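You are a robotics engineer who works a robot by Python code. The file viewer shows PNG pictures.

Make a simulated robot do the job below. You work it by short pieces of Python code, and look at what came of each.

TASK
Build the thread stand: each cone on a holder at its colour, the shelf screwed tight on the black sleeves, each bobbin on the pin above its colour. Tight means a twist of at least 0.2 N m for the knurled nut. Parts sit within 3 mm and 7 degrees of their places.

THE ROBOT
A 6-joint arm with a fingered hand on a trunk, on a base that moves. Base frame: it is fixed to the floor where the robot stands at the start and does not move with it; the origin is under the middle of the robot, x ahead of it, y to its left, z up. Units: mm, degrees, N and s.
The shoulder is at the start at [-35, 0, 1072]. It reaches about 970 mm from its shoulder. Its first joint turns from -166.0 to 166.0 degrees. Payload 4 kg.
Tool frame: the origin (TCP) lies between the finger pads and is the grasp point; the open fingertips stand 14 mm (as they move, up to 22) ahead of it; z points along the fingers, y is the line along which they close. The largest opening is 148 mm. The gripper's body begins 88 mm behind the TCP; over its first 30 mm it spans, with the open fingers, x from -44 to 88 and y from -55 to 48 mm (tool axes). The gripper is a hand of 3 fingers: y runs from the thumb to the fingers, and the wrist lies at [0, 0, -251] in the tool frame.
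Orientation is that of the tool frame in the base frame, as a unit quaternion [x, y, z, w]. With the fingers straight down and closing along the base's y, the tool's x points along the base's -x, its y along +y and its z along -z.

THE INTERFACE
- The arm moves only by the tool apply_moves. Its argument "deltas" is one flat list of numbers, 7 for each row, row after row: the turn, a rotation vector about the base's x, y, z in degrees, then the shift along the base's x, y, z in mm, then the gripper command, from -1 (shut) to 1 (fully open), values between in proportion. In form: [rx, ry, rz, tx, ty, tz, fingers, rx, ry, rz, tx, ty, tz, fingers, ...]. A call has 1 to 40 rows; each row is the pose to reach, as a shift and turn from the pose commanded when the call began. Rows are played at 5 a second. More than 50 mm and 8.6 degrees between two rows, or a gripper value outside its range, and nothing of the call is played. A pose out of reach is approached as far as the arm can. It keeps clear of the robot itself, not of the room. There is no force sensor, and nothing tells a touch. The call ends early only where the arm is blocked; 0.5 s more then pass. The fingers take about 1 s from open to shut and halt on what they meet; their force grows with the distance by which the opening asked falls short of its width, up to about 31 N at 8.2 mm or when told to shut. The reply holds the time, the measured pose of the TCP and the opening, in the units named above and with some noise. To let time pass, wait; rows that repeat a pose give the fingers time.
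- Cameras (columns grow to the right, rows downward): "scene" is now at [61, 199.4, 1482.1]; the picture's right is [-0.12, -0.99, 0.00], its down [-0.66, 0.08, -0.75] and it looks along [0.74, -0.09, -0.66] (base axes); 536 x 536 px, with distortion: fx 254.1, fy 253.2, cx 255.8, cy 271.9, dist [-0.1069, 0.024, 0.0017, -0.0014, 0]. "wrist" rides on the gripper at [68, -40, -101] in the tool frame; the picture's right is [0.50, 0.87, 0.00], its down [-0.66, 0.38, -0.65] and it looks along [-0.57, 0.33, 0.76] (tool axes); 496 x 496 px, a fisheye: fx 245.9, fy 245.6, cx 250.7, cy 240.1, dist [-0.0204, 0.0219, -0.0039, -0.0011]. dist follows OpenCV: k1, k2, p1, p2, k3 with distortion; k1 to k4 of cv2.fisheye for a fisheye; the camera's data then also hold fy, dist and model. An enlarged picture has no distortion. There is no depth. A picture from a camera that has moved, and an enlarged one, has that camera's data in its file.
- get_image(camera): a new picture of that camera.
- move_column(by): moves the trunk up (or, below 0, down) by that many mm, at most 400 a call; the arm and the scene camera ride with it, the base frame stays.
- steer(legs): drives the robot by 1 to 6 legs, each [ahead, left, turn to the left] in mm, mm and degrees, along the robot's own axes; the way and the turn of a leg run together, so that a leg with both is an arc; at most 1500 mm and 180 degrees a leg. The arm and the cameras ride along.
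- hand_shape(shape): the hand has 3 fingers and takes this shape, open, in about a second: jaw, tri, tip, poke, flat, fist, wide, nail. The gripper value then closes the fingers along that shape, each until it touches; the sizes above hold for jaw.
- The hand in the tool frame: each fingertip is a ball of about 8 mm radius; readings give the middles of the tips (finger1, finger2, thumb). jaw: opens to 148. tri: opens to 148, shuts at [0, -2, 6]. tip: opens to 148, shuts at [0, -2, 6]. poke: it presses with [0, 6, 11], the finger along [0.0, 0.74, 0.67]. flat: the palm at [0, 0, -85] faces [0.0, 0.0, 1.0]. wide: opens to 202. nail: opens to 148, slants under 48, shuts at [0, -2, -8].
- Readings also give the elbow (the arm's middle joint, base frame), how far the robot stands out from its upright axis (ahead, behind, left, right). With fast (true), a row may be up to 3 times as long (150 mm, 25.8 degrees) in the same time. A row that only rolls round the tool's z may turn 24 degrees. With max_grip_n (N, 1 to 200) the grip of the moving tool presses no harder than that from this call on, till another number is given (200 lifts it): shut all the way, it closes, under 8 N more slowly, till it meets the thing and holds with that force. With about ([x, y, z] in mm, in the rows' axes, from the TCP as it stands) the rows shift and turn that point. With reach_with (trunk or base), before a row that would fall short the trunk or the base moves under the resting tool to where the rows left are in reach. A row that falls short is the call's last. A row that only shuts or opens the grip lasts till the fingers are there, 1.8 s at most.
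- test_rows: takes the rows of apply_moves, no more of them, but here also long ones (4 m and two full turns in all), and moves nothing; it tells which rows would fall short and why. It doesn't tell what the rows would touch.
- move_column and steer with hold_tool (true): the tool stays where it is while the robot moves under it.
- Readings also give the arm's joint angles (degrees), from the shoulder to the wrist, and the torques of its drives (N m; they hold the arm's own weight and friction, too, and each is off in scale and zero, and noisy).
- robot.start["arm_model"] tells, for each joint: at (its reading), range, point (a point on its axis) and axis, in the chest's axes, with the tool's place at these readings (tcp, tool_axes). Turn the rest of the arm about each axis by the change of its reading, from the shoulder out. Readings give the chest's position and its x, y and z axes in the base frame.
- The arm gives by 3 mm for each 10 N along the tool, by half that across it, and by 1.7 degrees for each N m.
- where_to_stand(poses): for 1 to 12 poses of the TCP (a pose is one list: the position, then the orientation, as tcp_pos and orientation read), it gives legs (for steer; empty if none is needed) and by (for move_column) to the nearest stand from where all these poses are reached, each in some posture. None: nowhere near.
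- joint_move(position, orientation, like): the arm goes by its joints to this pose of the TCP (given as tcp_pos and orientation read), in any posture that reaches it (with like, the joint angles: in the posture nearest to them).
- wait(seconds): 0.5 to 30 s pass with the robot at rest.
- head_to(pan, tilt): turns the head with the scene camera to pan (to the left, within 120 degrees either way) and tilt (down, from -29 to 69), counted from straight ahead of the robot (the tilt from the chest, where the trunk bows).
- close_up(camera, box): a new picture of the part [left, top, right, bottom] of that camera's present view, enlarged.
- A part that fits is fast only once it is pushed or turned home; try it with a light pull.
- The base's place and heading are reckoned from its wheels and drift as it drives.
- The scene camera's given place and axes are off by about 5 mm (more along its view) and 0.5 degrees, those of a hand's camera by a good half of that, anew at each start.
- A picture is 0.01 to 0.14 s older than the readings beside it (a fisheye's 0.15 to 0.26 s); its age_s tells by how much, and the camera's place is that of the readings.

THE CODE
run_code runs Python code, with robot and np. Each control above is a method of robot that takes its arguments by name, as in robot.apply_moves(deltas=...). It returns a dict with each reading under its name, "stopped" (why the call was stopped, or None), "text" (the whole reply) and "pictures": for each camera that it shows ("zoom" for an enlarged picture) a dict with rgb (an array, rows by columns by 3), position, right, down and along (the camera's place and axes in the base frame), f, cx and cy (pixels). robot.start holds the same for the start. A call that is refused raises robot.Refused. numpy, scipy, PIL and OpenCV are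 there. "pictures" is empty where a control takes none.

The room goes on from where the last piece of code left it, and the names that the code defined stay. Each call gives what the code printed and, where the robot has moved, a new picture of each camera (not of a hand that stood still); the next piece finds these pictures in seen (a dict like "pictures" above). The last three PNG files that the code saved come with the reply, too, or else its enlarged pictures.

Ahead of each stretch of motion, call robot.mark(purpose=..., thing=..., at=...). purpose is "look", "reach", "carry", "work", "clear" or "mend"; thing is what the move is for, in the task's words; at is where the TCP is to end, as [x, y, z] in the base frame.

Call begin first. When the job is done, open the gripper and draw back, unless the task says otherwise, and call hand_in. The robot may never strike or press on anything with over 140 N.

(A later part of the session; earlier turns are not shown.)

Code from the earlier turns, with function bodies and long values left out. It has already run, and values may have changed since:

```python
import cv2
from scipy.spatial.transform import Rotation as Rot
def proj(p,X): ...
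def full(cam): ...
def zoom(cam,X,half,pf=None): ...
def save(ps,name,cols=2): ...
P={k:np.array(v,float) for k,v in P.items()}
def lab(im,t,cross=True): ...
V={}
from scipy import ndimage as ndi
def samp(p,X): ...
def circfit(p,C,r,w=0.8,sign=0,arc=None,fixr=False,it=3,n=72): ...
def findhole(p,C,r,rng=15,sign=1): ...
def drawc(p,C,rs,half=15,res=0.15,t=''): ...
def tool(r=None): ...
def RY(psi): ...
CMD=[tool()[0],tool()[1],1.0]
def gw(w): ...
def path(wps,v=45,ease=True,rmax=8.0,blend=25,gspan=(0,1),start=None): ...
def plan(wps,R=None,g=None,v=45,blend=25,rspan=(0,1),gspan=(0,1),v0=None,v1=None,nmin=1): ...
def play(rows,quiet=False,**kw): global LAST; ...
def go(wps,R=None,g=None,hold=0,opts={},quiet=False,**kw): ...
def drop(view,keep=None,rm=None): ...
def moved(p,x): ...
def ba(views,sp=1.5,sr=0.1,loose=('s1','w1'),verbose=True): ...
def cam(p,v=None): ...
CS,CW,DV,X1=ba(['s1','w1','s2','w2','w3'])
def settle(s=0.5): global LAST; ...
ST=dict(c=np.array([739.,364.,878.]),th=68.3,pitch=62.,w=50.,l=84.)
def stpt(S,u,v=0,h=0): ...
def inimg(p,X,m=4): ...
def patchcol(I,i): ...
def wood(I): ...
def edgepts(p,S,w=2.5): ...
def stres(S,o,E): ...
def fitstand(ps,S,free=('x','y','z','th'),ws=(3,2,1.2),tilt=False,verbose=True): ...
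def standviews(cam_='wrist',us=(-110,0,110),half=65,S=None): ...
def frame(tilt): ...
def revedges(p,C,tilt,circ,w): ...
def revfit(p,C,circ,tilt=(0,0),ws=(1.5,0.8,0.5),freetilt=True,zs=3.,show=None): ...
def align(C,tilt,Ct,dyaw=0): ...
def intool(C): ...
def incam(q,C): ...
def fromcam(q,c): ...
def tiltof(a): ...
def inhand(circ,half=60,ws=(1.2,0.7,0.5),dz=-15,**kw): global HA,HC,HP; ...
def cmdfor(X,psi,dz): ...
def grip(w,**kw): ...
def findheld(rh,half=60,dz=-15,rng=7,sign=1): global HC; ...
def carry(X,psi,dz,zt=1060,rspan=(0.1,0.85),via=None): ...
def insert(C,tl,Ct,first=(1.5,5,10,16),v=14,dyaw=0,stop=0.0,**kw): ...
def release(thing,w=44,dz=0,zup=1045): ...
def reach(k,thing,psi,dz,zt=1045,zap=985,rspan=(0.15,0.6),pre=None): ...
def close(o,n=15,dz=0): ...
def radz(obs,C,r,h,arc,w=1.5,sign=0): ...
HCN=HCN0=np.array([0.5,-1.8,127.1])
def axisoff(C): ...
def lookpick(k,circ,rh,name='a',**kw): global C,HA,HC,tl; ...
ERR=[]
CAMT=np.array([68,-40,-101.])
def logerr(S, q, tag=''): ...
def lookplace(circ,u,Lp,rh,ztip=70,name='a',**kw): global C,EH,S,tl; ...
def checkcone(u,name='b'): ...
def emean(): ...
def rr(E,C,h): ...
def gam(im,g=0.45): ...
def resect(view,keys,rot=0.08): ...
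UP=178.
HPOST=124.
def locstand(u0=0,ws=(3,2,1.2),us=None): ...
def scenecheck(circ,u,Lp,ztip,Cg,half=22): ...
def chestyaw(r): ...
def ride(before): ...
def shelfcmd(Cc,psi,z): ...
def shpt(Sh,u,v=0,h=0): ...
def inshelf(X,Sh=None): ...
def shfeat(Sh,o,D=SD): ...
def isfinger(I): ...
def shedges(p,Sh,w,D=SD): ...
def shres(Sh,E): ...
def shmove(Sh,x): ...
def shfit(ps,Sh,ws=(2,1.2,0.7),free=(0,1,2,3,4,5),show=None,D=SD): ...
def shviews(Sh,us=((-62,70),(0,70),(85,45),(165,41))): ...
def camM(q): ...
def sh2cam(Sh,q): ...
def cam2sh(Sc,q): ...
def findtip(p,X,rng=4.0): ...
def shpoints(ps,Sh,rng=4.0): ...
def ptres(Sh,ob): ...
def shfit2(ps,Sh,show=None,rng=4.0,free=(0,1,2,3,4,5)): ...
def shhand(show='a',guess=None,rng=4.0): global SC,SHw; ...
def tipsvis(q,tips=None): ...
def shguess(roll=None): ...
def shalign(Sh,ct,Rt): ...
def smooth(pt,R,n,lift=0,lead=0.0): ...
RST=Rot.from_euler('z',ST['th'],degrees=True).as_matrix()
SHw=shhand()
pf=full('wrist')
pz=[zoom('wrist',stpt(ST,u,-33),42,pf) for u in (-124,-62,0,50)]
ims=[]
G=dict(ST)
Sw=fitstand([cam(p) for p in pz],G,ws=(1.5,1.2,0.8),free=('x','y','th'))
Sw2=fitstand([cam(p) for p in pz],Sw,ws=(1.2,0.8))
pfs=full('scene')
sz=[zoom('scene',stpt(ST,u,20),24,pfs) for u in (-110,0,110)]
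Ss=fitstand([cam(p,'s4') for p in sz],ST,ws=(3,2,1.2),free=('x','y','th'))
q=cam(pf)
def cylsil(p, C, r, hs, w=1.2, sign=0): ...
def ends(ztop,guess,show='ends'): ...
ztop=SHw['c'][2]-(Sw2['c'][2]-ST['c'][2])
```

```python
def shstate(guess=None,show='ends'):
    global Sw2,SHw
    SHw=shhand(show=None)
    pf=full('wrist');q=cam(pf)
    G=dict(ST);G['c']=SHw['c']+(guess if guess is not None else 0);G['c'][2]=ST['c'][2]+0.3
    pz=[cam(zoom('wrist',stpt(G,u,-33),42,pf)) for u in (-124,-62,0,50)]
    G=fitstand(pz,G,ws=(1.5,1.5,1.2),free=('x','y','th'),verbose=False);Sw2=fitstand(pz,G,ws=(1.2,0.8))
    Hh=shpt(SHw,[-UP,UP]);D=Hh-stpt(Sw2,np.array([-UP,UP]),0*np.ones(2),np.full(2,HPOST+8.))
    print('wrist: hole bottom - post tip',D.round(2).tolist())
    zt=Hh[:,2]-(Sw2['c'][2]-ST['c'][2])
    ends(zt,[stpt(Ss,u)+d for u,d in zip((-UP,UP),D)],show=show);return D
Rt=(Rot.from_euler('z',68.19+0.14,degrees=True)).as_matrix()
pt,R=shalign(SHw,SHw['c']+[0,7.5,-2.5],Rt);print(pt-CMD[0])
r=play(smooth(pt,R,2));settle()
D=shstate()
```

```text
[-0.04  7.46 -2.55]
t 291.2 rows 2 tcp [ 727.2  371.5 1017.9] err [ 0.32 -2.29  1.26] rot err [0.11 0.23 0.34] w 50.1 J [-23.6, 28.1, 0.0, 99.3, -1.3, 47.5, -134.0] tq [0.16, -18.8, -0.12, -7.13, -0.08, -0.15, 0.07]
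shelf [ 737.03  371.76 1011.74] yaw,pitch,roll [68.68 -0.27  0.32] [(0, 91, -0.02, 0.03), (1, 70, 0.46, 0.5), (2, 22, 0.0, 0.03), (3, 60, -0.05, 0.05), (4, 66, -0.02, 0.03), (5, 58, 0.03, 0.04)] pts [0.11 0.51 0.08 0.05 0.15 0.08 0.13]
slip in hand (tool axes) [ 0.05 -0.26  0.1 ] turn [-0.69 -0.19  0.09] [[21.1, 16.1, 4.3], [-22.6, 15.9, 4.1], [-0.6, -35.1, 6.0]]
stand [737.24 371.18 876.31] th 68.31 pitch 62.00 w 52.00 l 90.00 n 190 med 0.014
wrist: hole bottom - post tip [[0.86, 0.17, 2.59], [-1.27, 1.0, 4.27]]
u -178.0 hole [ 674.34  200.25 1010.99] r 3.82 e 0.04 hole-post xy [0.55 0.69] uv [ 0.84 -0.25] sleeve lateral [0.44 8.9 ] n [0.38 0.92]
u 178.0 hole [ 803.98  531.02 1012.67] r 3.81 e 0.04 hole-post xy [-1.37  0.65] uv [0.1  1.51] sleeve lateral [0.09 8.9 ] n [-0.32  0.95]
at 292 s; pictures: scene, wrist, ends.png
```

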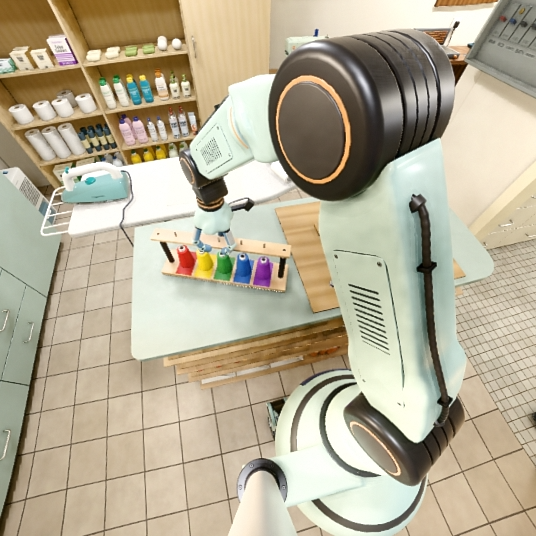

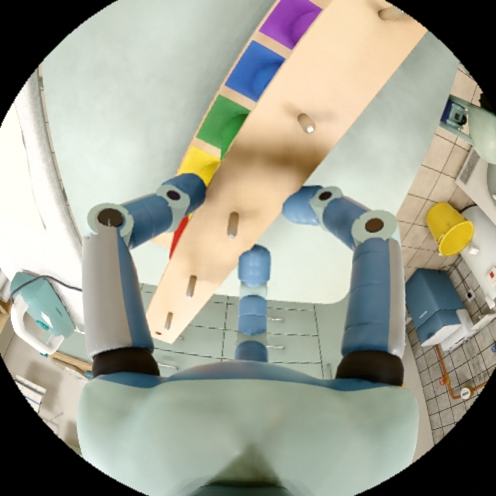

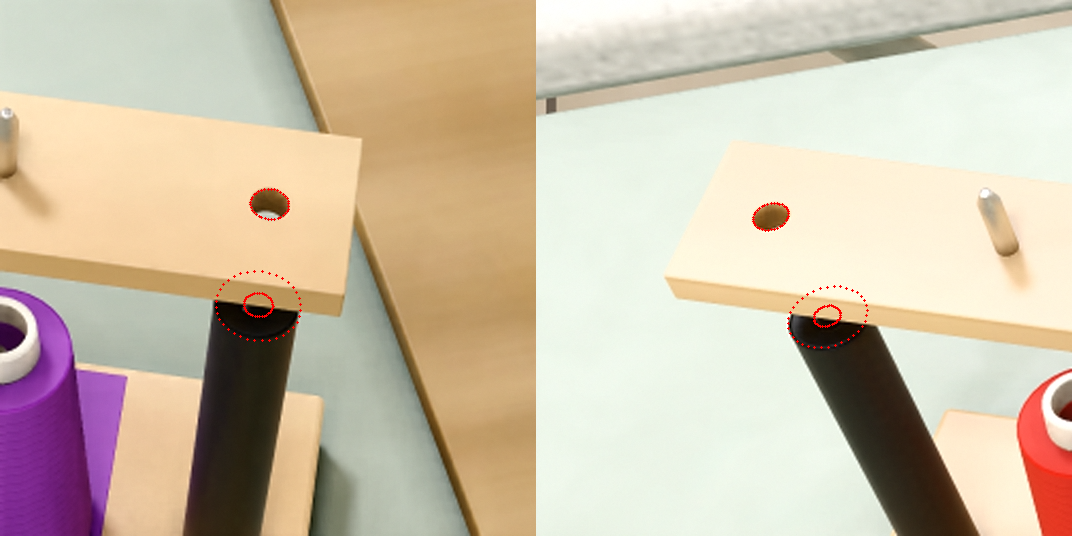

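```python
Rt=(Rot.from_euler('z',68.68-0.27,degrees=True)*Rot.from_euler('y',-0.08,degrees=True)).as_matrix()
pt,R=shalign(SHw,SHw['c']+[0.3,-0.45,0],Rt);d=pt-CMD[0];rv=(R*CMD[1].inv()).as_rotvec(degrees=True)
r=play([[*rv,d[0],d[1],-z,-1] for z in (1,3,5.5,8)]);settle()
D=shstate()
```

```text
t 292.8 rows 4 tcp [ 727.4  374.8 1008.3] err [ 0.24  1.38 -0.34] rot err [-0.34 -0.05  0.03] w 49.8 J [-24.0, 28.8, 0.0, 99.7, -2.4, 46.2, -132.3] tq [-0.28, -18.79, -0.03, -6.67, 0.13, -0.26, 0.09]
shelf [ 736.4   371.16 1003.61] yaw,pitch,roll [68.37  0.16 -0.04] [(0, 92, -0.01, 0.04), (1, 67, 0.54, 0.54), (2, 24, 0.01, 0.03), (3, 60, -0.03, 0.05), (4, 66, -0.02, 0.04), (5, 58, 0.05, 0.05)] pts [0.12 0.51 0.04 0.05 0.18 0.03 0.09]
slip in hand (tool axes) [ 0.32 -0.33  0.09] turn [-0.77 -0.24 -0.17] [[21.1, 16.1, 4.3], [-21.3, 15.5, 5.2], [-0.6, -35.1, 6.0]]
stand [736.5  370.03 876.79] th 68.29 pitch 62.00 w 52.00 l 90.00 n 178 med 0.024
wrist: hole bottom - post tip [[0.14, 1.03, -4.7], [-0.34, 1.22, -5.67]]
u -178.0 hole [ 673.05  201.25 1003.7 ] r 3.86 e 0.05 hole-post xy [-0.74  1.68] uv [1.29 1.31] sleeve lateral [0.5  8.89] n [0.38 0.92]
u 178.0 hole [ 804.55  531.36 1002.73] r 3.83 e 0.06 hole-post xy [-0.8   0.99] uv [0.63 1.11] sleeve lateral [0.18 8.87] n [-0.32  0.95]
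at 293 s; pictures: scene, wrist, ends.png
```

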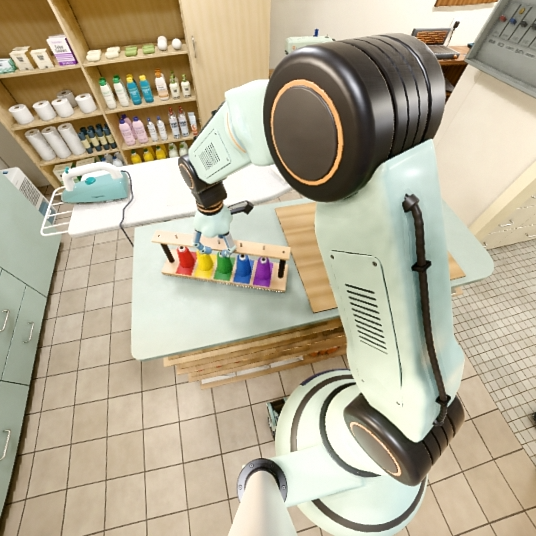

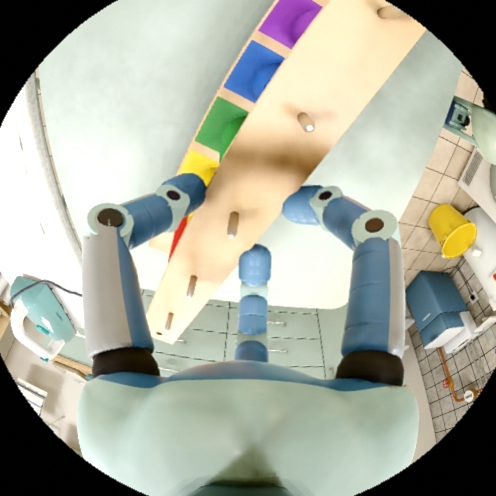

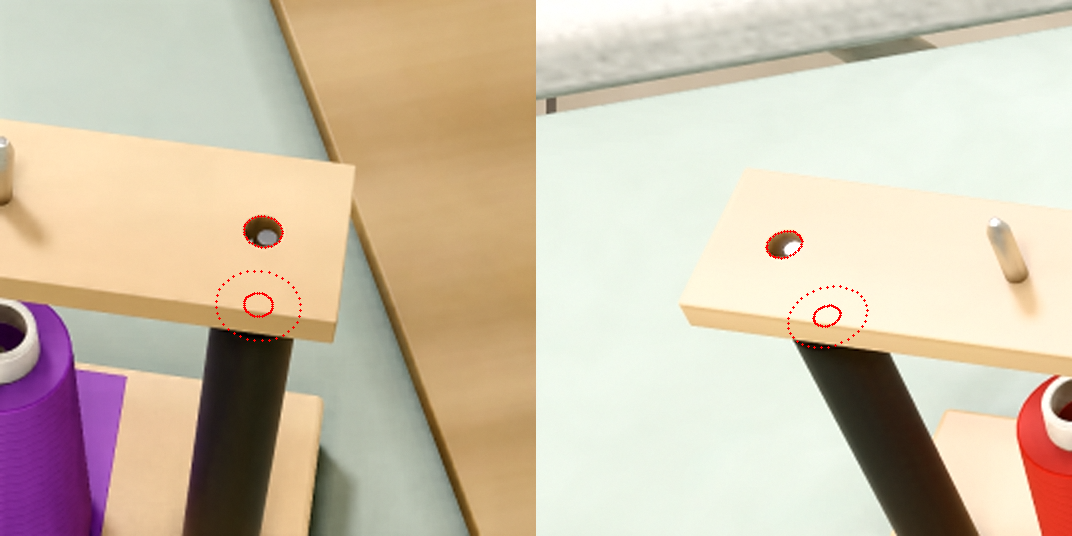

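```python
r=play([[0,0,0,0.3,-0.8,-z,-1] for z in (3,8,13,17,19.3)]);settle()
D=shstate()
```

```text
t 294.7 rows 5 tcp [728.5 373.2 990.2] err [1.04 0.58 0.86] rot err [-0.34 -0.05  0.03] w 49.8 J [-23.9, 30.6, 0.0, 100.1, -2.5, 43.9, -132.3] tq [0.41, -19.29, -0.1, -6.45, 0.1, -0.21, 0.03]
shelf [738.49 370.51 984.93] yaw,pitch,roll [68.37  0.05 -0.18] [(0, 92, -0.0, 0.02), (1, 74, 0.53, 0.53), (2, 20, -0.02, 0.03), (3, 48, 0.08, 0.11), (4, 66, -0.01, 0.03), (5, 58, 0.04, 0.04)] pts [0.11 0.48 0.04 0.07 0.1  0.08 0.11]
slip in hand (tool axes) [ 0.37 -0.28  0.05] turn [-0.76 -0.31 -0.16] [[21.1, 16.1, 4.3], [-21.3, 15.5, 5.2], [-0.6, -35.1, 6.0]]
stand [737.5 369.9 876.9] th 68.30 pitch 62.00 w 52.00 l 90.00 n 150 med 0.020
wrist: hole bottom - post tip [[1.18, 0.53, -23.82], [0.81, 0.68, -24.13]]
u -178.0 hole [674.78 200.83 984.58] r 3.74 e 0.09 hole-post xy [0.99 1.27] uv [ 1.54 -0.45] sleeve lateral [0.4  9.68] n [0.38 0.92]
u 178.0 hole [806.   530.83 984.27] r 3.97 e 0.09 hole-post xy [0.66 0.47] uv [ 0.68 -0.44] sleeve lateral [0.08 8.59] n [-0.32  0.95]
at 295 s; pictures: scene, wrist, ends.png
```

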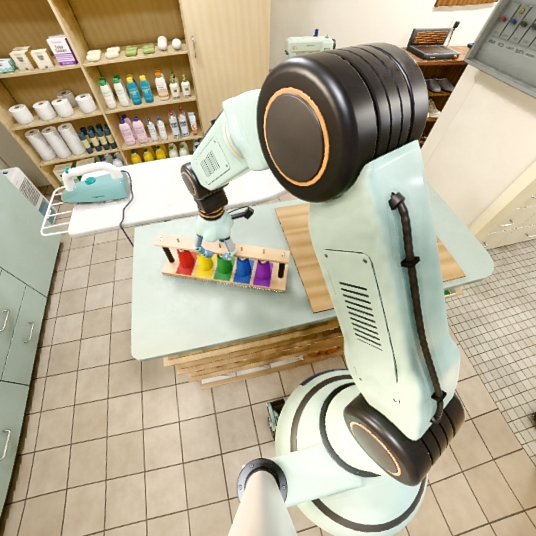

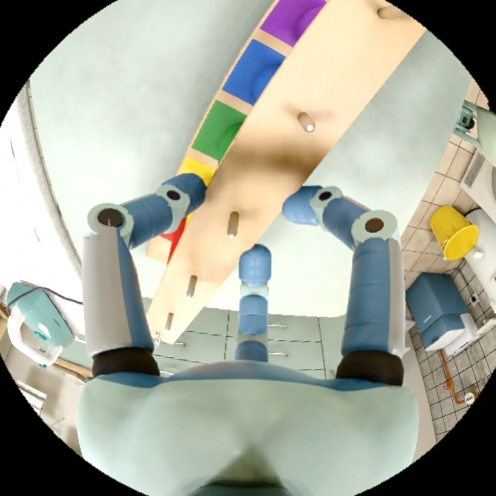

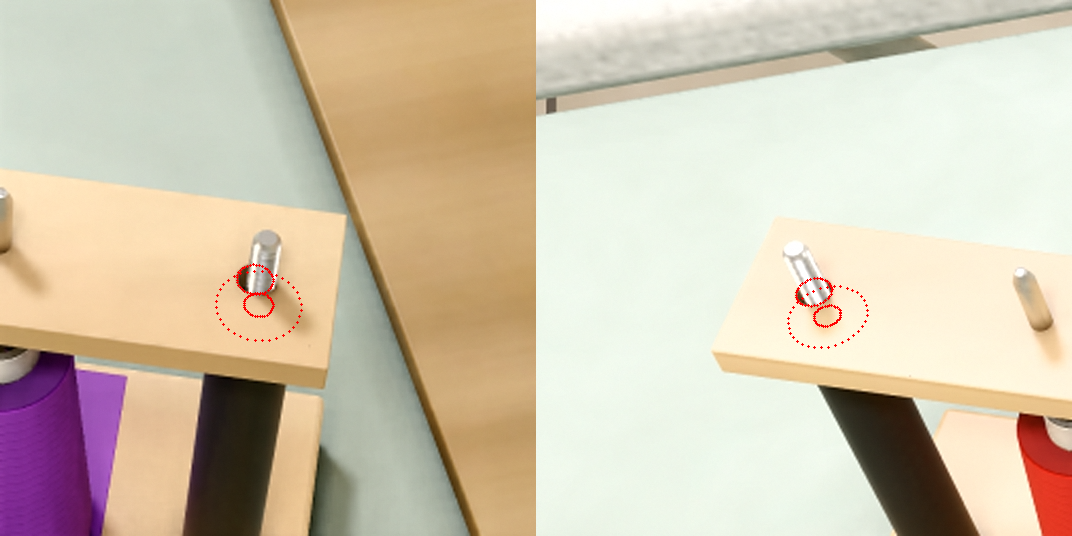

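```python
print({v:[k for k in V[v] if k[0] in 'nb'] for v in V})
ims=[]
for k in ('n1','n2'):
    for v in V:
        if k in V[v]: ims.append(lab(cv2.resize(V[v][k]['rgb'],(400,400)),v+' '+k,False))
save(ims,'nuts',4)
ims=[]
for k in ('bP','bB','bY'):
    for v in list(V)[-5:]:
        if k in V[v]: ims.append(lab(cv2.resize(V[v][k]['rgb'],(400,400)),v+' '+k,False))
save(ims,'bobs',4)
print({k:P[k] for k in P if k[0] in 'nb'})
```

```text
{'s1': ['n1', 'n2', 'bG', 'bY', 'bP', 'bB', 'bR'], 'w1': ['n1', 'n2', 'bG', 'bY', 'bP', 'bB', 'bR'], 's2': ['n1', 'n2', 'bG', 'bY', 'bP', 'bB', 'bR'], 'w2': ['n1', 'n2', 'bG', 'bY', 'bP', 'bB', 'bR'], 'w3': ['n1', 'n2', 'bG', 'bY', 'bP', 'bB', 'bR'], 'w4': ['bG', 'bP', 'n2', 'bY'], 'w6': ['bY', 'bR'], 's3': ['n1', 'n2', 'bP', 'bB', 'bR', 'bG', 'bY'], 'w7': ['n1', 'n2', 'bB', 'bR', 'bG', 'bY'], 'w8': ['n1', 'bB'], 's4': ['n1', 'bP', 'bG'], 'w9': ['n1', 'bB'], 'w10': ['bB']}
{'n1': array([832.31, -31.79, 880.5 ]), 'n2': array([ 764.77, -263.57,  880.5 ]), 'bG': array([ 595.04, -292.15,  878.58]), 'bY': array([ 692.57, -378.48,  878.58]), 'bP': array([614.37,  47.97, 878.58]), 'bB': array([776.59,   0.64, 878.58]), 'bR': array([ 945.59, -278.38,  878.58])}
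at 295 s; pictures: nuts.png, bobs.png
```

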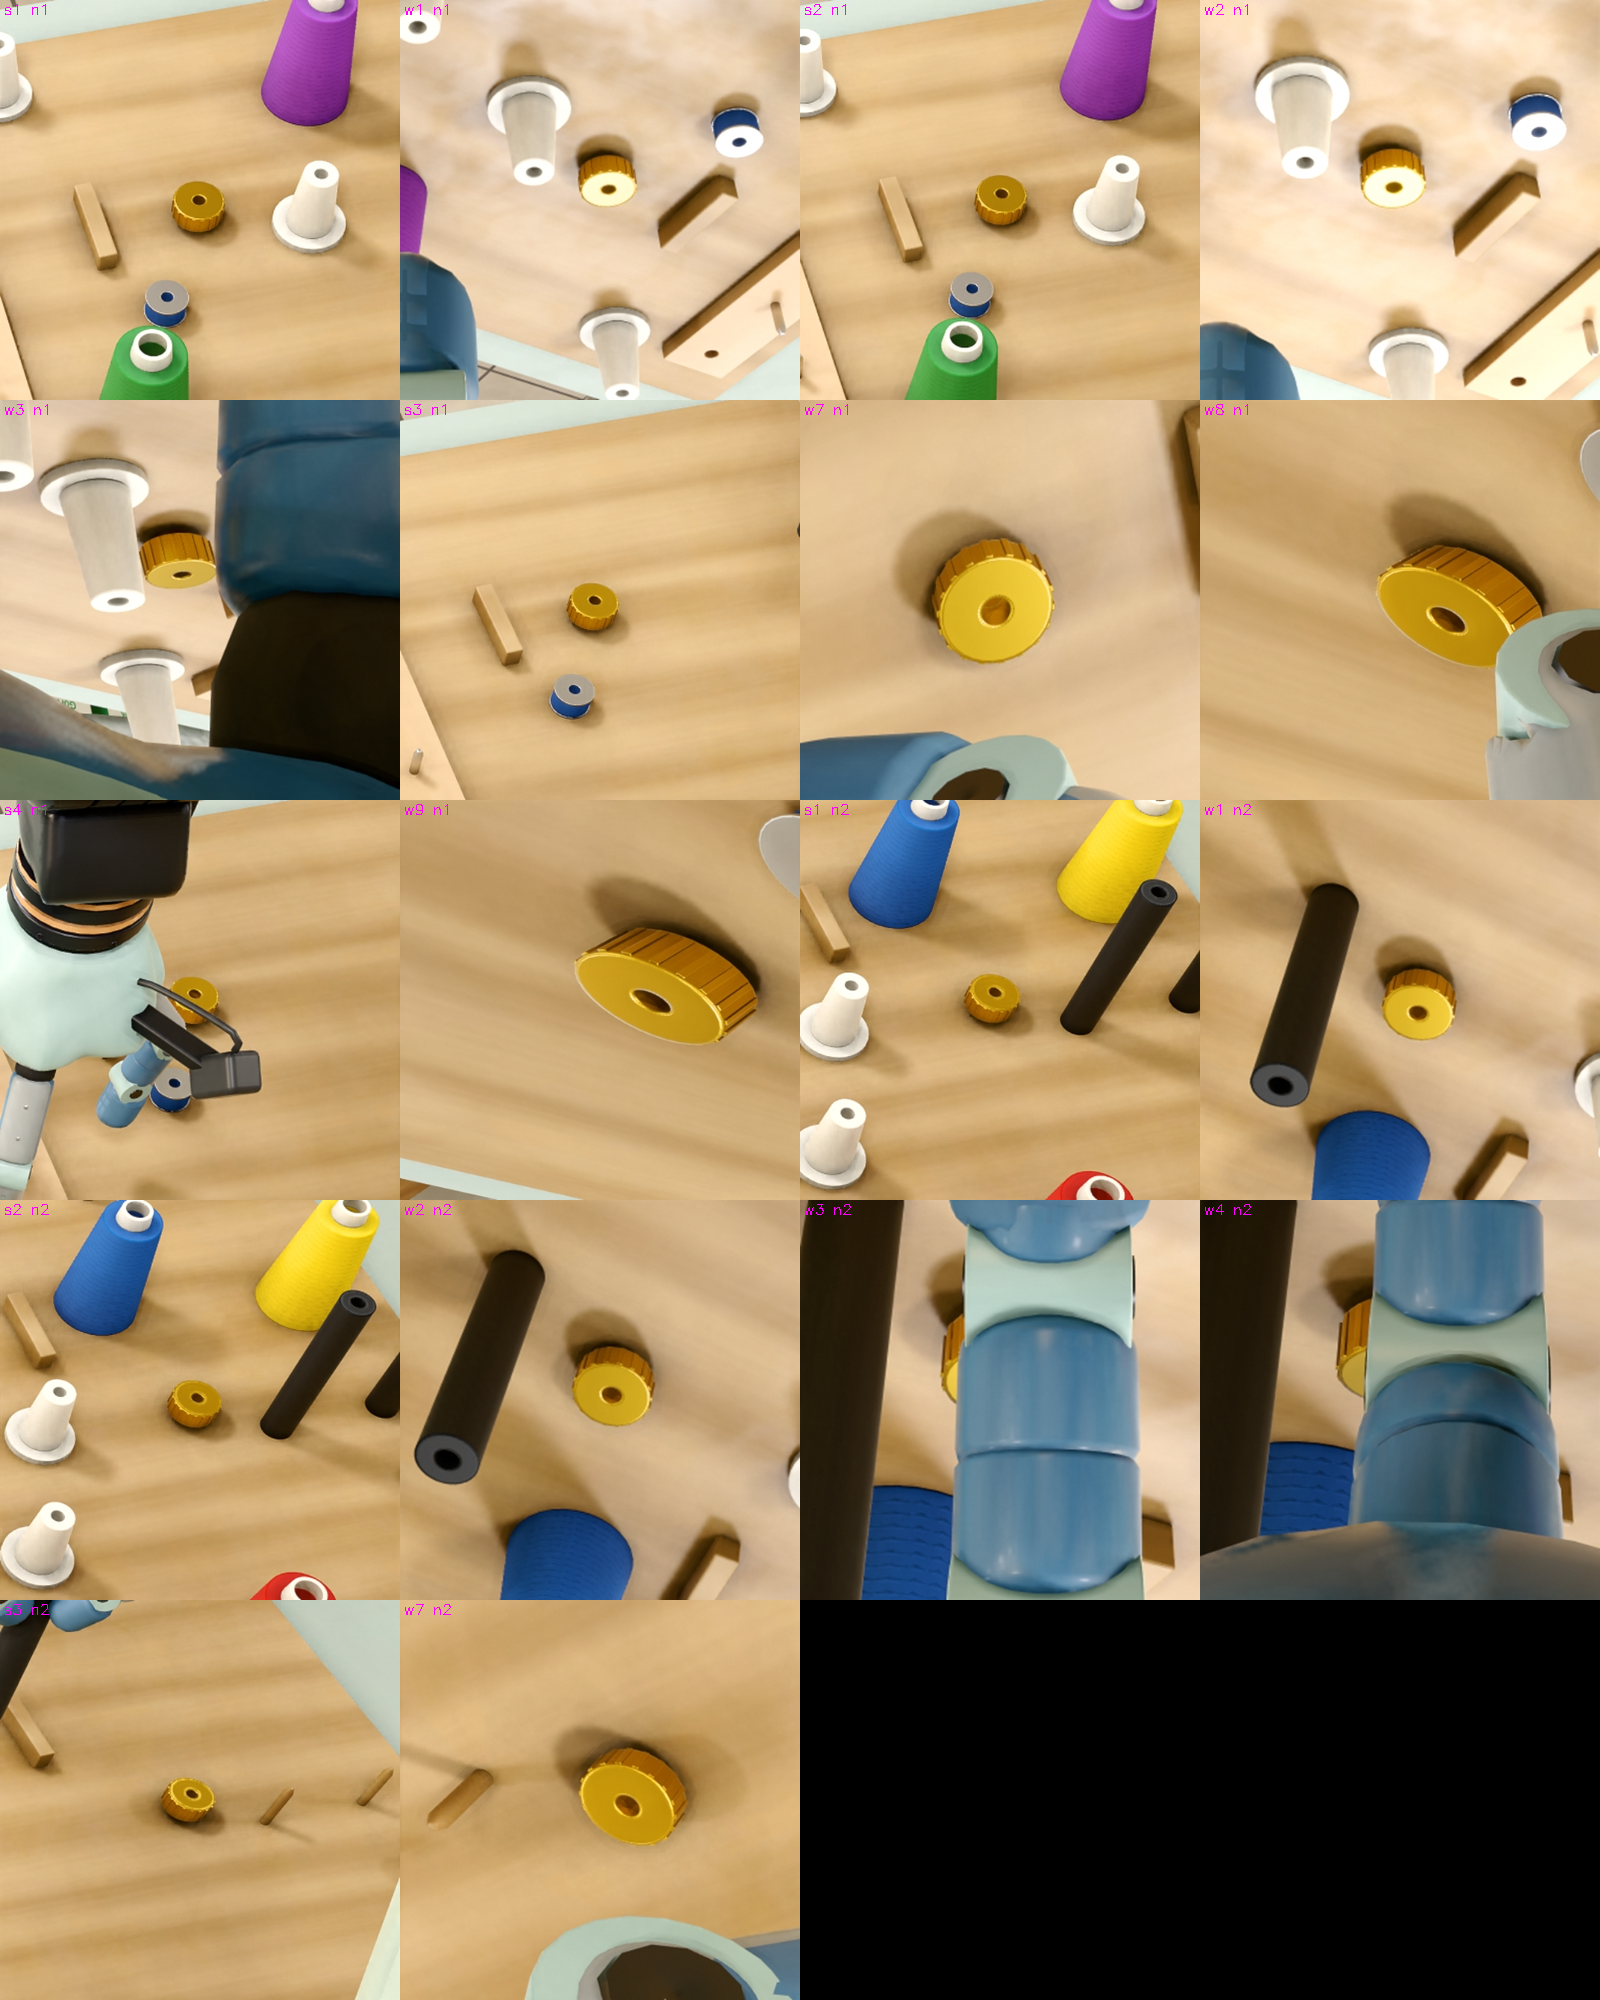

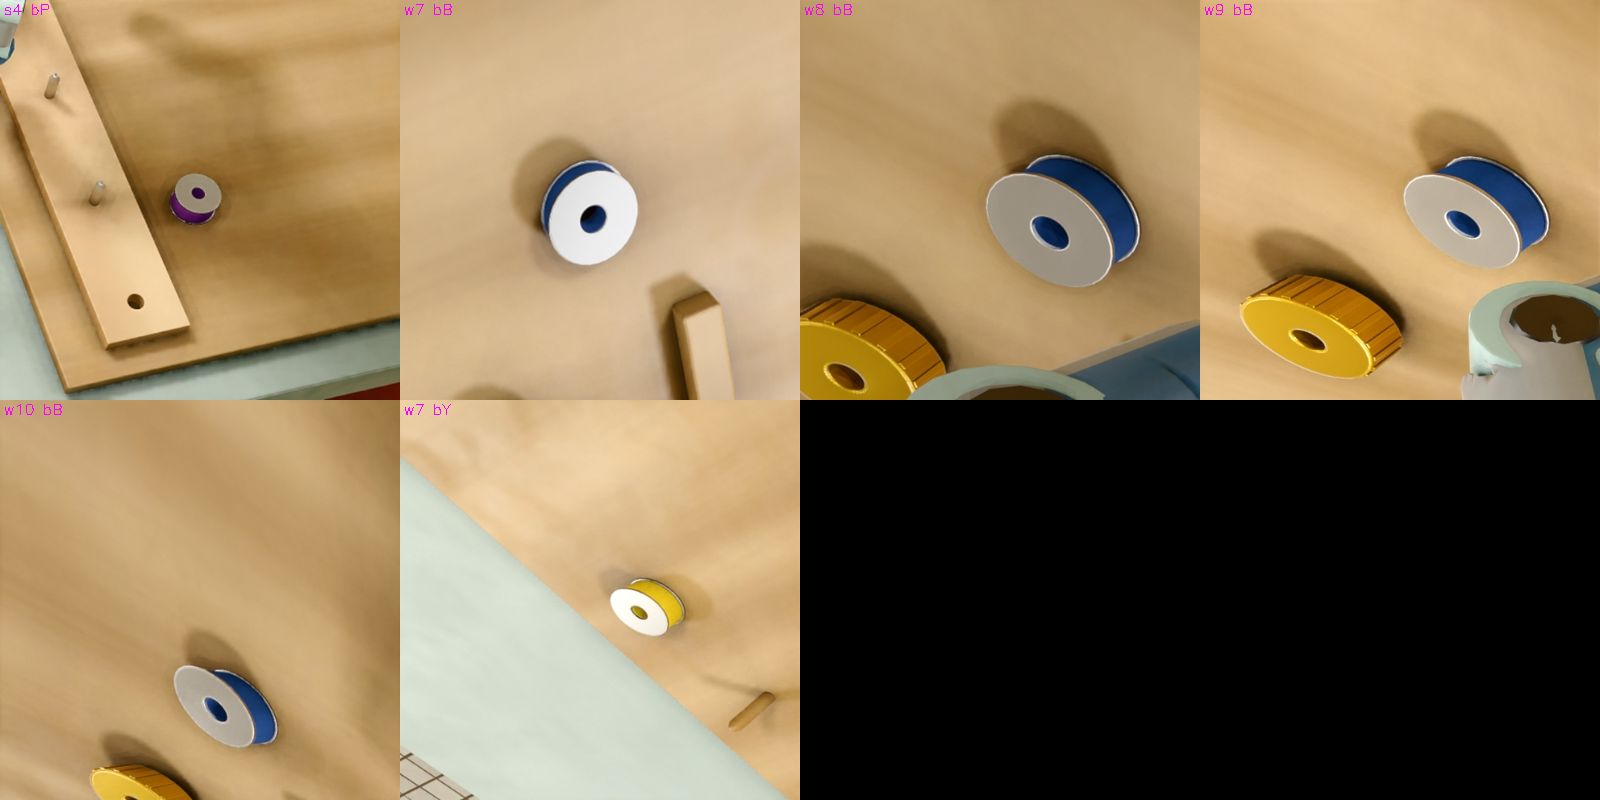

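```python
SHF={'c':stpt(ST,0,0,108)+[0.9,0.6,0],'R':RST}
release("shelf",76)
def cmdfor2(X,psi,dz): return np.array(X)-[4.6,-1.5,0]-Rot.from_euler('z',psi,degrees=True).apply([-0.2,1.6,0])+[0,0,dz]
tg=cmdfor2(P['n1'],0,5.5);c=CMD[0].copy();zt=1055
robot.mark(purpose="reach",thing="knurled nut",at=tg.tolist())
rows=plan([[c[0],c[1],zt],[tg[0]-10,tg[1]+120,zt],[tg[0],tg[1],940],tg],RY(0),blend=[35,60,30],rspan=(0.12,0.7))
i0=int(np.argmax(rows[:,5]>55));rows[i0:,6]=gw(44)
print(np.round(rows[:,2:],1))
r=play(rows,max_grip_n=16);settle()
pf=full('wrist');q=cam(pf);HPn=zoom('wrist',P['n1']-[0,0,4],42,pf);save([HPn,zoom('scene',P['n1'],22)],'a')
```

```text
[[  -0.     0.     0.    15.6    0. ]
 [  -0.     0.4   -1.1   43.7    0. ]
 [  -2.4    8.   -25.1   65.    -0.4]
 [  -9.8   18.7  -58.8   65.7   -0.4]
 [ -17.2   29.4  -92.5   65.7   -0.4]
 [ -24.6   40.1 -126.2   65.7   -0.4]
 [ -31.9   50.8 -159.9   65.7   -0.4]
 [ -39.3   61.5 -193.6   65.7   -0.4]
 [ -46.7   72.3 -227.3   65.7   -0.4]
 [ -54.1   82.  -260.9   61.7   -0.4]
 [ -61.5   89.3 -293.2   49.5   -0.4]
 [ -68.1   93.5 -321.9   29.5   -0.4]
 [ -68.1   95.7 -347.6    5.2   -0.4]
 [ -68.1   97.8 -373.   -19.2   -0.4]
 [ -68.1   99.8 -396.2  -45.3   -0.4]
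 [ -68.1  100.4 -404.4  -72.4   -0.4]
 [ -68.1  100.5 -404.5  -92.3   -0.4]
 [ -68.1  100.5 -404.5 -103.3   -0.4]]
t 300.7 rows 18 tcp [829.2 -30.4 887.7] err [1.29 1.49 1.7 ] rot err [-0.34  0.11  0.34] w 44.3 J [18.6, 52.1, 0.0, 77.1, 1.3, 47.0, -109.5] tq [1.02, -23.49, -0.24, -6.15, -0.03, -0.11, 0.08]
at 301 s; pictures: scene, wrist, a.png
```

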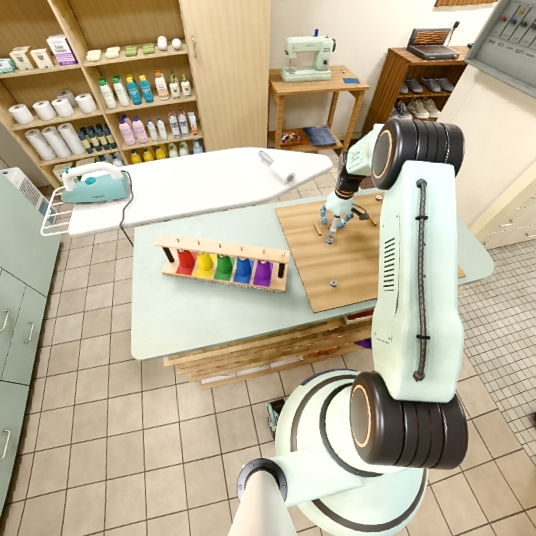

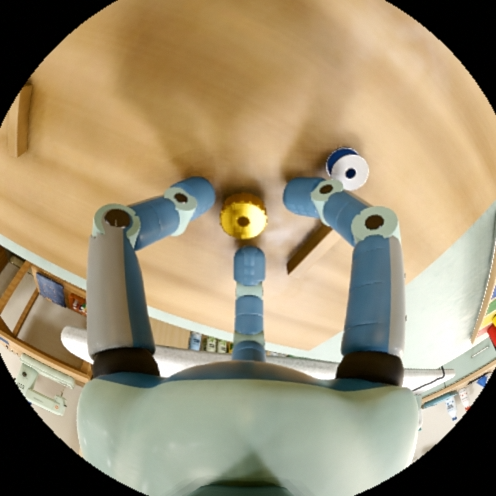

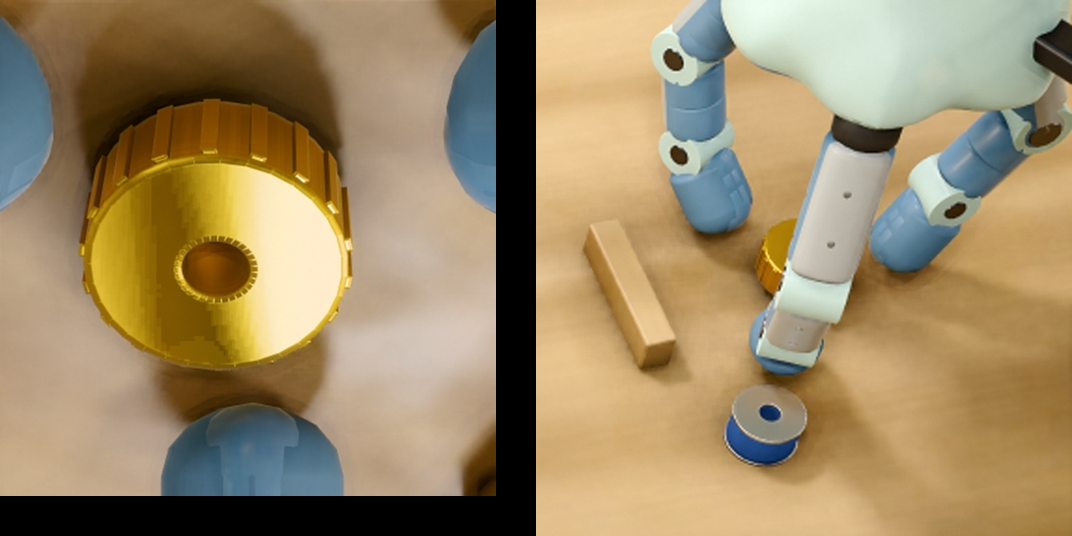

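```python
qn=cam(HPn);C0,_=findhole(qn,P['n1'],3.2,8);C0,r0,e=circfit(qn,C0,3.2,w=0.6,sign=1);print(C0,r0,e)
az=np.degrees(np.arctan2(*(qn['position']-C0)[1::-1]));print(az,qn['position']-C0)
for r_,w_,arc in ((3.8,0.3,(0,360)),(12.0,0.5,(0,360)),(12.8,0.6,(az+120,az+240))):
    print(r_,circfit(qn,C0,r_,w=w_,arc=arc,fixr=False))
im=drawc(qn,C0,[r0],half=22,res=0.06);save([im],'r')
for a in (0,10,-10,25,-25):
    d=np.array([np.cos(np.radians(az+a)),np.sin(np.radians(az+a)),0]);hs=np.arange(1,-16,-0.5)
    I=samp(qn,(C0+12.7*d+hs[:,None]*[0,0,1.])[None])[0];print(a,[int(x) for x in I[:,0]])
A=fromcam(qn,HCN0);print('A',A,'C-A',C0-A,tipsvis(qn))
```

```text
[834.16 -34.79 880.5 ] 3.3246131206853033 0.019721948585765148
-153.25503439409027 [-72.44 -36.51 109.31]
3.8 (array([834.11, -34.73, 880.5 ]), np.float64(3.9712590602352584), np.float64(0.048647748762018495))
12.0 (array([834.16, -34.75, 880.5 ]), np.float64(12.069948905577691), np.float64(0.016950097788328122))
12.8 (array([835.24, -34.84, 880.5 ]), np.float64(11.77204250708676), np.float64(0.1508946975405303))
0 [172, 148, 137, 144, 139, 137, 133, 132, 128, 123, 120, 119, 117, 116, 113, 111, 110, 108, 106, 108, 109, 113, 80, 34, 34, 37, 44, 47, 57, 63, 64, 66, 71, 75]
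10 [150, 149, 157, 142, 134, 130, 130, 128, 122, 119, 116, 114, 113, 111, 109, 107, 106, 105, 106, 106, 108, 109, 83, 44, 33, 34, 42, 46, 53, 60, 65, 71, 74, 78]
-10 [215, 167, 138, 140, 134, 133, 131, 128, 123, 119, 118, 116, 115, 113, 110, 108, 105, 104, 104, 106, 103, 107, 84, 41, 43, 43, 47, 54, 62, 65, 68, 73, 78, 77]
25 [133, 177, 225, 147, 169, 176, 119, 121, 119, 119, 117, 116, 114, 113, 111, 111, 110, 109, 107, 108, 106, 106, 104, 82, 22, 24, 32, 37, 47, 53, 61, 63, 65, 72]
-25 [180, 170, 142, 148, 144, 141, 139, 135, 134, 131, 129, 127, 124, 120, 118, 117, 112, 110, 108, 107, 108, 113, 73, 48, 50, 52, 55, 55, 65, 68, 71, 71, 74, 75]
A [832.32 -30.34 892.37] C-A [  1.84  -4.46 -11.87] [[807.2  -15.67 877.63]
 [858.69 -14.47 876.52]
 [832.47 -60.72 878.15]]
at 301 s; pictures: r.png
```

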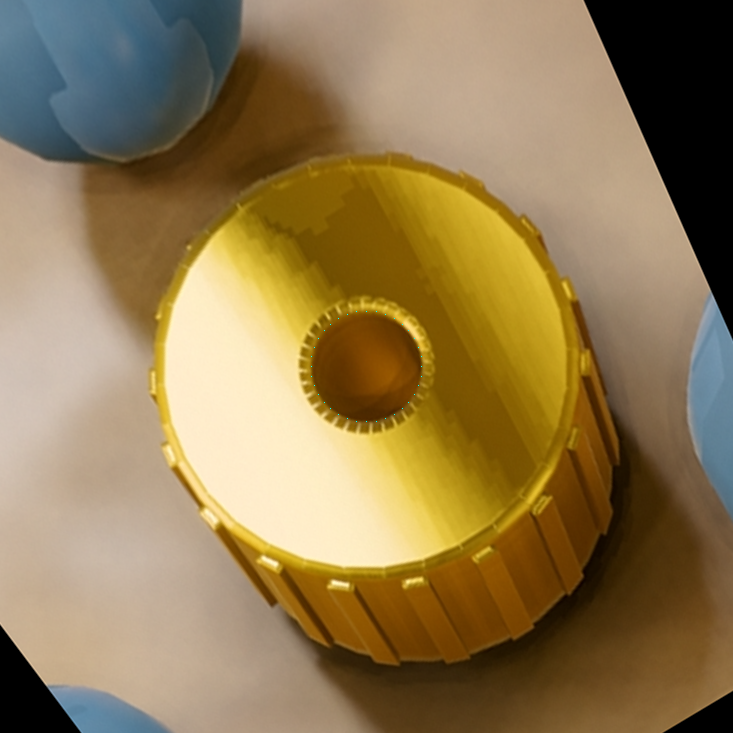

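```python
NUT=[(3.32,0,[0,360],1),(12.07,0,[0,360],0),(12.85,-10.1,[-50,50],0)]
close([1.4,-4.6],16,dz=-2.3);settle()
HC=incam(qn,C0+[-1.4,4.6,2.3]);HA=incam(qn,qn['position']+[0,0,1.])
findheld(3.3);C,tl,im=inhand(NUT,half=42,dz=-4,ws=(0.6,0.4,0.3));print(axisoff(C),tipsvis(cam(HP))-C);save([im],'a')
```

```text
t 303.0 rows 2 tcp [830.  -37.3 884.5] err [ 0.69 -0.81  0.8 ] rot err [-0.34  0.11  0.34] w 21.8 J [19.0, 52.8, 0.0, 76.3, 1.3, 47.1, -109.9] tq [1.22, -23.5, -0.13, -6.56, 0.01, -0.05, 0.02]
[[15.6, 9.1, 5.4], [-14.2, 7.9, 5.7], [-0.3, -19.0, 4.8]]
held [830.52 -37.66 881.13] tilt [ 0.8 -0.2] [(120, 0.025, 0.035), (120, -0.008, 0.038), (34, -0.111, 0.149)] cam [ -0.96  -9.97 130.7 ]
(array([-2.5 , -3.22,  0.02]), np.float64(-3.5814749983709326)) [[-13.17  12.19  -6.57]
 [ 16.63  11.17  -6.92]
 [  2.9  -15.81  -5.83]]
at 303 s; pictures: scene, wrist, a.png
```

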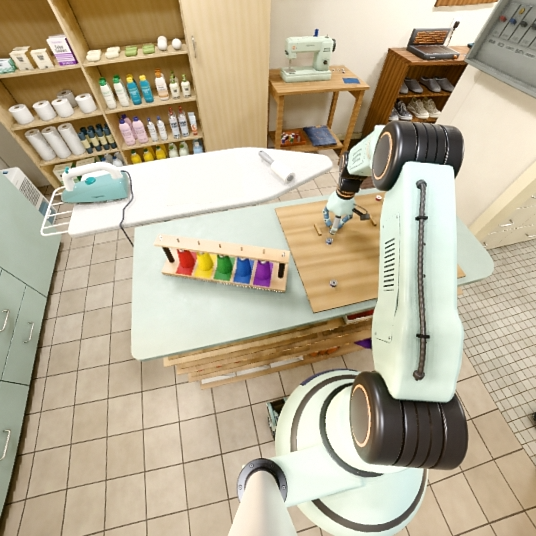

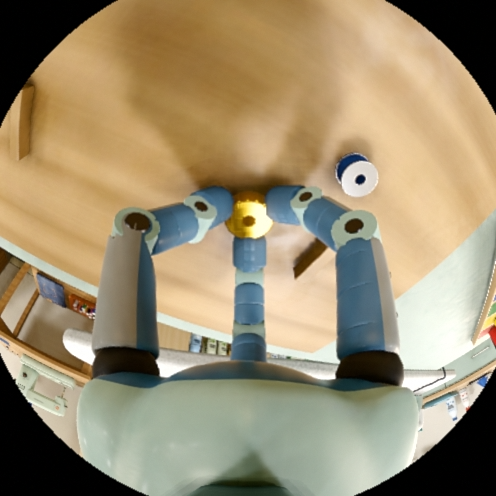

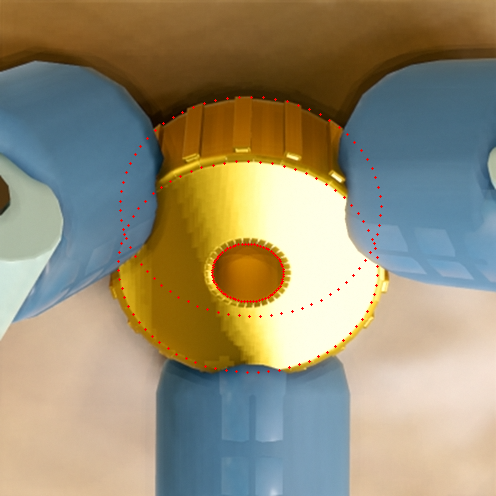

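```python
for v in ('w1','w2','w7','w8','w9','s3','s2'):
    for k in ('n1','n2','bB','bP'):
        if k not in V[v]: continue
        p=cam(V[v][k],v);X=P[k].copy()
        if v in ('w1','w2','w7','s3','s2'): X=X  # map may be shifted for views before the step
        try:
            H,_=findhole(p,X,3.2,8);H,rh,e=circfit(p,H,3.2,w=0.7,sign=1)
            if k[0]=='n': H2,r2,e2=circfit(p,H,12.2,w=0.5)
            else: H2,r2,e2=circfit(p,H,10.3,w=0.7)
            print(v,k,H,'rh %.2f e %.2f'%(rh,e),H2-H,'R %.2f e %.2f'%(r2,e2),'dz %.0f'%(p['position'][2]-H[2]))
        except Exception as ex: print(v,k,ex)
```

```text
w1 n1 [832.7  -33.68 880.5 ] rh 3.37 e 0.10 [ 0.05 -0.15  0.  ] R 12.29 e 0.09 dz 392
w1 n2 [ 765.13 -265.41  880.5 ] rh 3.32 e 0.06 [-0.36 -0.04  0.  ] R 12.65 e 0.10 dz 392
w1 bB [777.01  -1.1  878.58] rh 3.09 e 0.09 [-0.09 -0.07  0.  ] R 10.66 e 0.10 dz 394
w1 bP [614.74  46.17 878.58] rh 3.03 e 0.09 [-0.04 -0.06  0.  ] R 10.79 e 0.09 dz 394
w2 n1 [832.67 -33.53 880.5 ] rh 3.40 e 0.10 [ 0.09 -0.06  0.  ] R 12.40 e 0.11 dz 414
w2 n2 [ 765.18 -265.36  880.5 ] rh 3.34 e 0.05 [ 0.15 -0.52  0.  ] R 12.53 e 0.08 dz 414
w2 bB [777.03  -1.11 878.58] rh 3.04 e 0.07 [-0.04  0.01  0.  ] R 10.76 e 0.09 dz 416
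w2 bP [614.78  46.13 878.58] rh 3.03 e 0.08 [-0.06  0.02  0.  ] R 10.76 e 0.07 dz 416
w7 n1 [833.25 -32.73 880.5 ] rh 3.53 e 0.06 [-0.06  0.24  0.  ] R 12.57 e 0.10 dz 308
w7 n2 [ 765.66 -264.37  880.5 ] rh 3.34 e 0.06 [-0.41 -0.06  0.  ] R 12.45 e 0.12 dz 308
w7 bB [777.54  -0.27 878.58] rh 3.15 e 0.03 [-0.1 -0.   0. ] R 10.66 e 0.04 dz 310
w8 n1 [832.35 -31.84 880.5 ] rh 3.28 e 0.04 [ 0.04 -0.05  0.  ] R 12.41 e 0.10 dz 139
w8 bB [776.59   0.7  878.58] rh 3.13 e 0.03 [-0.03  0.03  0.  ] R 10.73 e 0.02 dz 141
w9 n1 [832.45 -31.9  880.5 ] rh 3.27 e 0.05 [0.06 0.07 0.  ] R 12.31 e 0.04 dz 105
w9 bB [776.65   0.64 878.58] rh 3.10 e 0.04 [-0.03  0.03  0.  ] R 10.75 e 0.04 dz 107
s3 n1 [832.21 -31.08 880.5 ] rh 3.22 e 0.09 [0.45 0.18 0.  ] R 12.49 e 0.16 dz 673
s3 n2 [ 764.71 -262.85  880.5 ] rh 3.22 e 0.13 [ 0.06 -0.25  0.  ] R 12.19 e 0.12 dz 673
s3 bB [776.3    1.39 878.58] rh 3.04 e 0.05 [-0.08 -0.03  0.  ] R 10.84 e 0.08 dz 675
s3 bP [614.2   48.7  878.58] rh 3.06 e 0.07 [-0.01  0.03  0.  ] R 10.84 e 0.06 dz 675
s2 n1 [832.7  -33.67 880.5 ] rh 3.22 e 0.08 [ 0.45 -0.24  0.  ] R 12.55 e 0.14 dz 673
s2 n2 [ 765.33 -265.34  880.5 ] rh 3.29 e 0.10 [ 0.06 -0.25  0.  ] R 12.73 e 0.14 dz 673
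s2 bB [777.    -1.17 878.58] rh 3.04 e 0.06 [-0.07  0.07  0.  ] R 10.81 e 0.08 dz 674
s2 bP [614.85  46.28 878.58] rh 3.07 e 0.04 [ 0.02 -0.05  0.  ] R 10.85 e 0.05 dz 674
at 303 s; pictures: none, as the robot has not moved
```

```python
pf=full('wrist');pb=cam(zoom('wrist',P['bB'],42,pf))
H,_=findhole(pb,P['bB'],3.1,8);H,rh,e=circfit(pb,H,3.1,w=0.6,sign=1);H2,r2,e2=circfit(pb,H,10.6,w=0.7);dz=pb['position'][2]-H[2]
print(H,rh,e,r2,e2,'true dz',dz*10.745/r2,'bobbin top in this frame',pb['position'][2]-dz*10.745/r2)
ims=[drawc(pb,H,[r2],half=16,res=0.06),drawc(cam(V['w9']['bB'],'w9'),P['bB'],[10.75],half=16,res=0.06),drawc(cam(V['w9']['n1'],'w9'),np.array([832.45,-31.9,880.5]),[12.31],half=16,res=0.06),drawc(cam(V['w8']['n1'],'w8'),np.array([832.35,-31.84,880.5]),[12.31],half=16,res=0.06)]
save(ims,'r')
print(C-H, P['n1']-P['bB'])
```

```text
[778.72  -1.5  878.58] 3.149270865606415 0.011893458345277885 10.542469916944722 0.04817597311987143 true dz 110.00653555995729 bobbin top in this frame 876.5079215012306
[ 51.8  -36.16   2.55] [ 55.72 -32.43   1.92]
at 303 s; pictures: r.png
```

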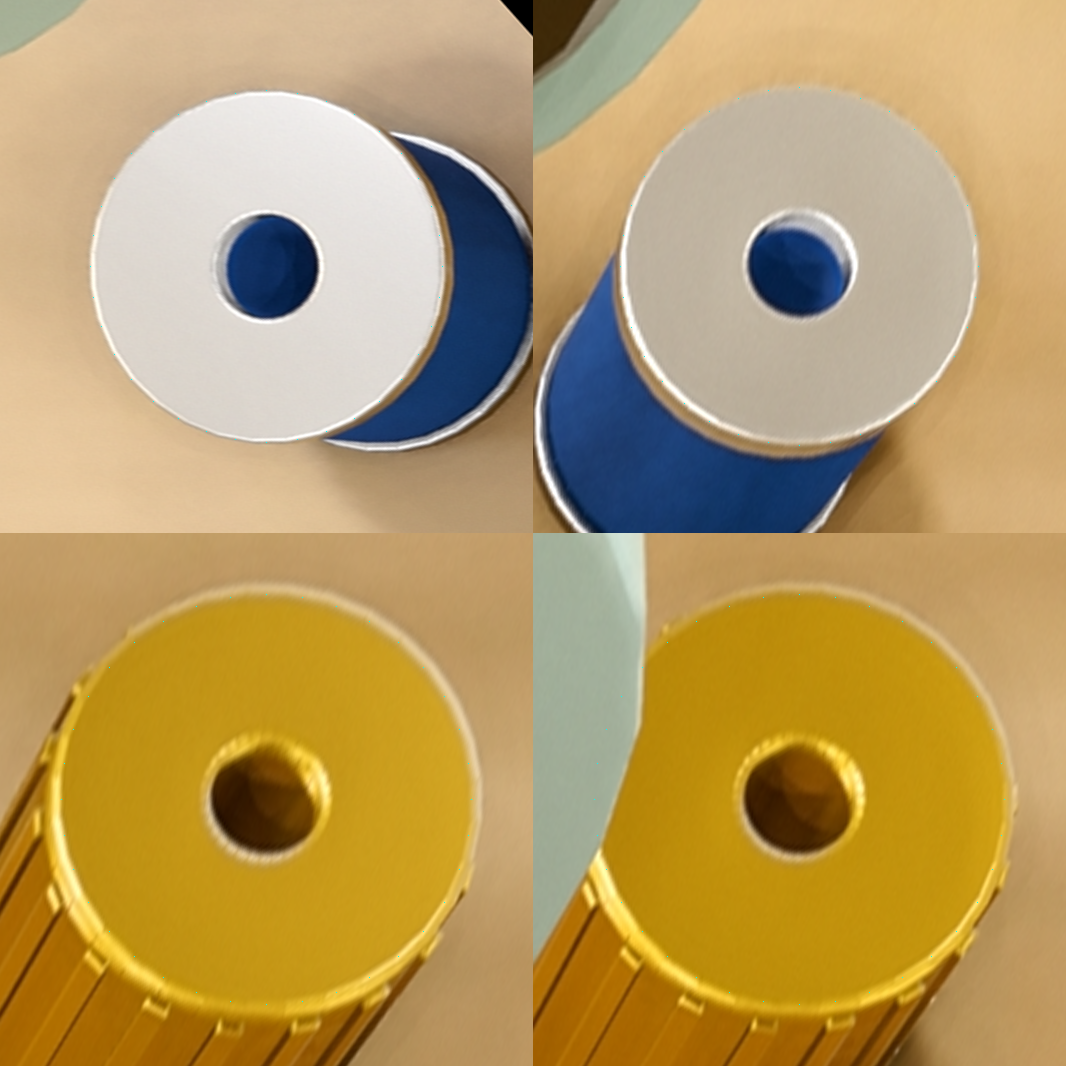

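```python
NUT=[(3.40,0,[0,360],1),(12.35,0,[0,360],0),(13.15,-10.33,[-50,50],0)]
HC=HC*1.023
def ehand(psi): return np.array([4.2,-2.5,0.8])+Rot.from_euler('z',psi,degrees=True).apply([-3.37,0.46,0])
def cmdheld(X,psi):
    q=cam(full('wrist'));t,R=tool();rel=R.inv().apply(fromcam(q,HC)-q['position'])
    return np.array(X)-ehand(psi)-RY(psi).apply(CAMT+rel)
C,tl,im=inhand(NUT,half=42,dz=-4,ws=(0.5,0.4,0.3));print(axisoff(C))
PT=[stpt(ST,-UP,0,HPOST),stpt(ST,UP,0,HPOST)]
tg=cmdheld(PT[0]+[0,0,14+25],80);print(tg)
robot.mark(purpose="carry",thing="knurled nut",at=(tg-[0,0,27]).tolist())
c=CMD[0].copy()
rows=plan([[c[0],c[1],960],[tg[0]+35,tg[1]-60,tg[2]+18],[tg[0],tg[1],tg[2]+12],tg],RY(80),blend=[45,35,12],rspan=(0.1,0.93))
print(np.round(rows[:,2:],1))
r=play(rows);settle()
findheld(3.4);C,tl,im=inhand(NUT,half=42,dz=-4,ws=(0.6,0.4,0.3));print(axisoff(C))
pf=full('wrist');save([im,zoom('wrist',PT[0]-[0,0,8],42,pf),zoom('scene',PT[0]+[0,0,12],22)],'a',3)
```

```text
held [832.32 -36.65 878.37] tilt [ 0.94 -0.64] [(120, 0.035, 0.045), (120, -0.005, 0.043), (34, -0.039, 0.141)] cam [ -0.98 -10.22 134.13]
(array([-0.7 , -2.2 ,  0.01]), np.float64(-6.326153150255907))
[ 669.55  203.73 1045.37]
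[[   0.     0.     0.    16.6   -1. ]
 [   1.7   -0.2    0.4   45.5   -1. ]
 [   9.4   -6.8    9.8   73.9   -1. ]
 [  17.1  -20.5   29.6   93.1   -1. ]
 [  24.8  -36.4   52.6  106.5   -1. ]
 [  32.5  -52.4   75.6  119.7   -1. ]
 [  40.3  -68.3   98.7  132.9   -1. ]
 [  48.   -84.3  121.8  146.1   -1. ]
 [  55.7 -100.2  144.8  159.4   -1. ]
 [  63.4 -116.3  168.4  171.4   -1. ]
 [  71.1 -132.6  194.1  177.    -1. ]
 [  78.5 -147.8  219.6  175.7   -1. ]
 [  80.  -158.3  237.7  172.3   -1. ]
 [  80.  -159.8  240.2  161.7   -1. ]]
t 306.6 rows 14 tcp [ 670.7  203.3 1045.5] err [ 1.15 -0.43  0.13] rot err [ 0.07 -0.09  0.18] w 21.8 J [-5.6, 13.7, 0.0, 117.1, -0.6, 45.2, -163.9] tq [1.14, -13.95, -0.21, -6.71, 0.06, 0.05, 0.02]
held [ 672.71  204.91 1040.26] tilt [-0.23  0.91] [(120, 0.011, 0.026), (120, 0.008, 0.073), (34, -0.173, 0.179)] cam [ -1.8  -10.28 134.43]
(array([ 2.75, -0.66,  0.  ]), np.float64(-6.586096128767958))
at 307 s; pictures: scene, wrist, a.png
```

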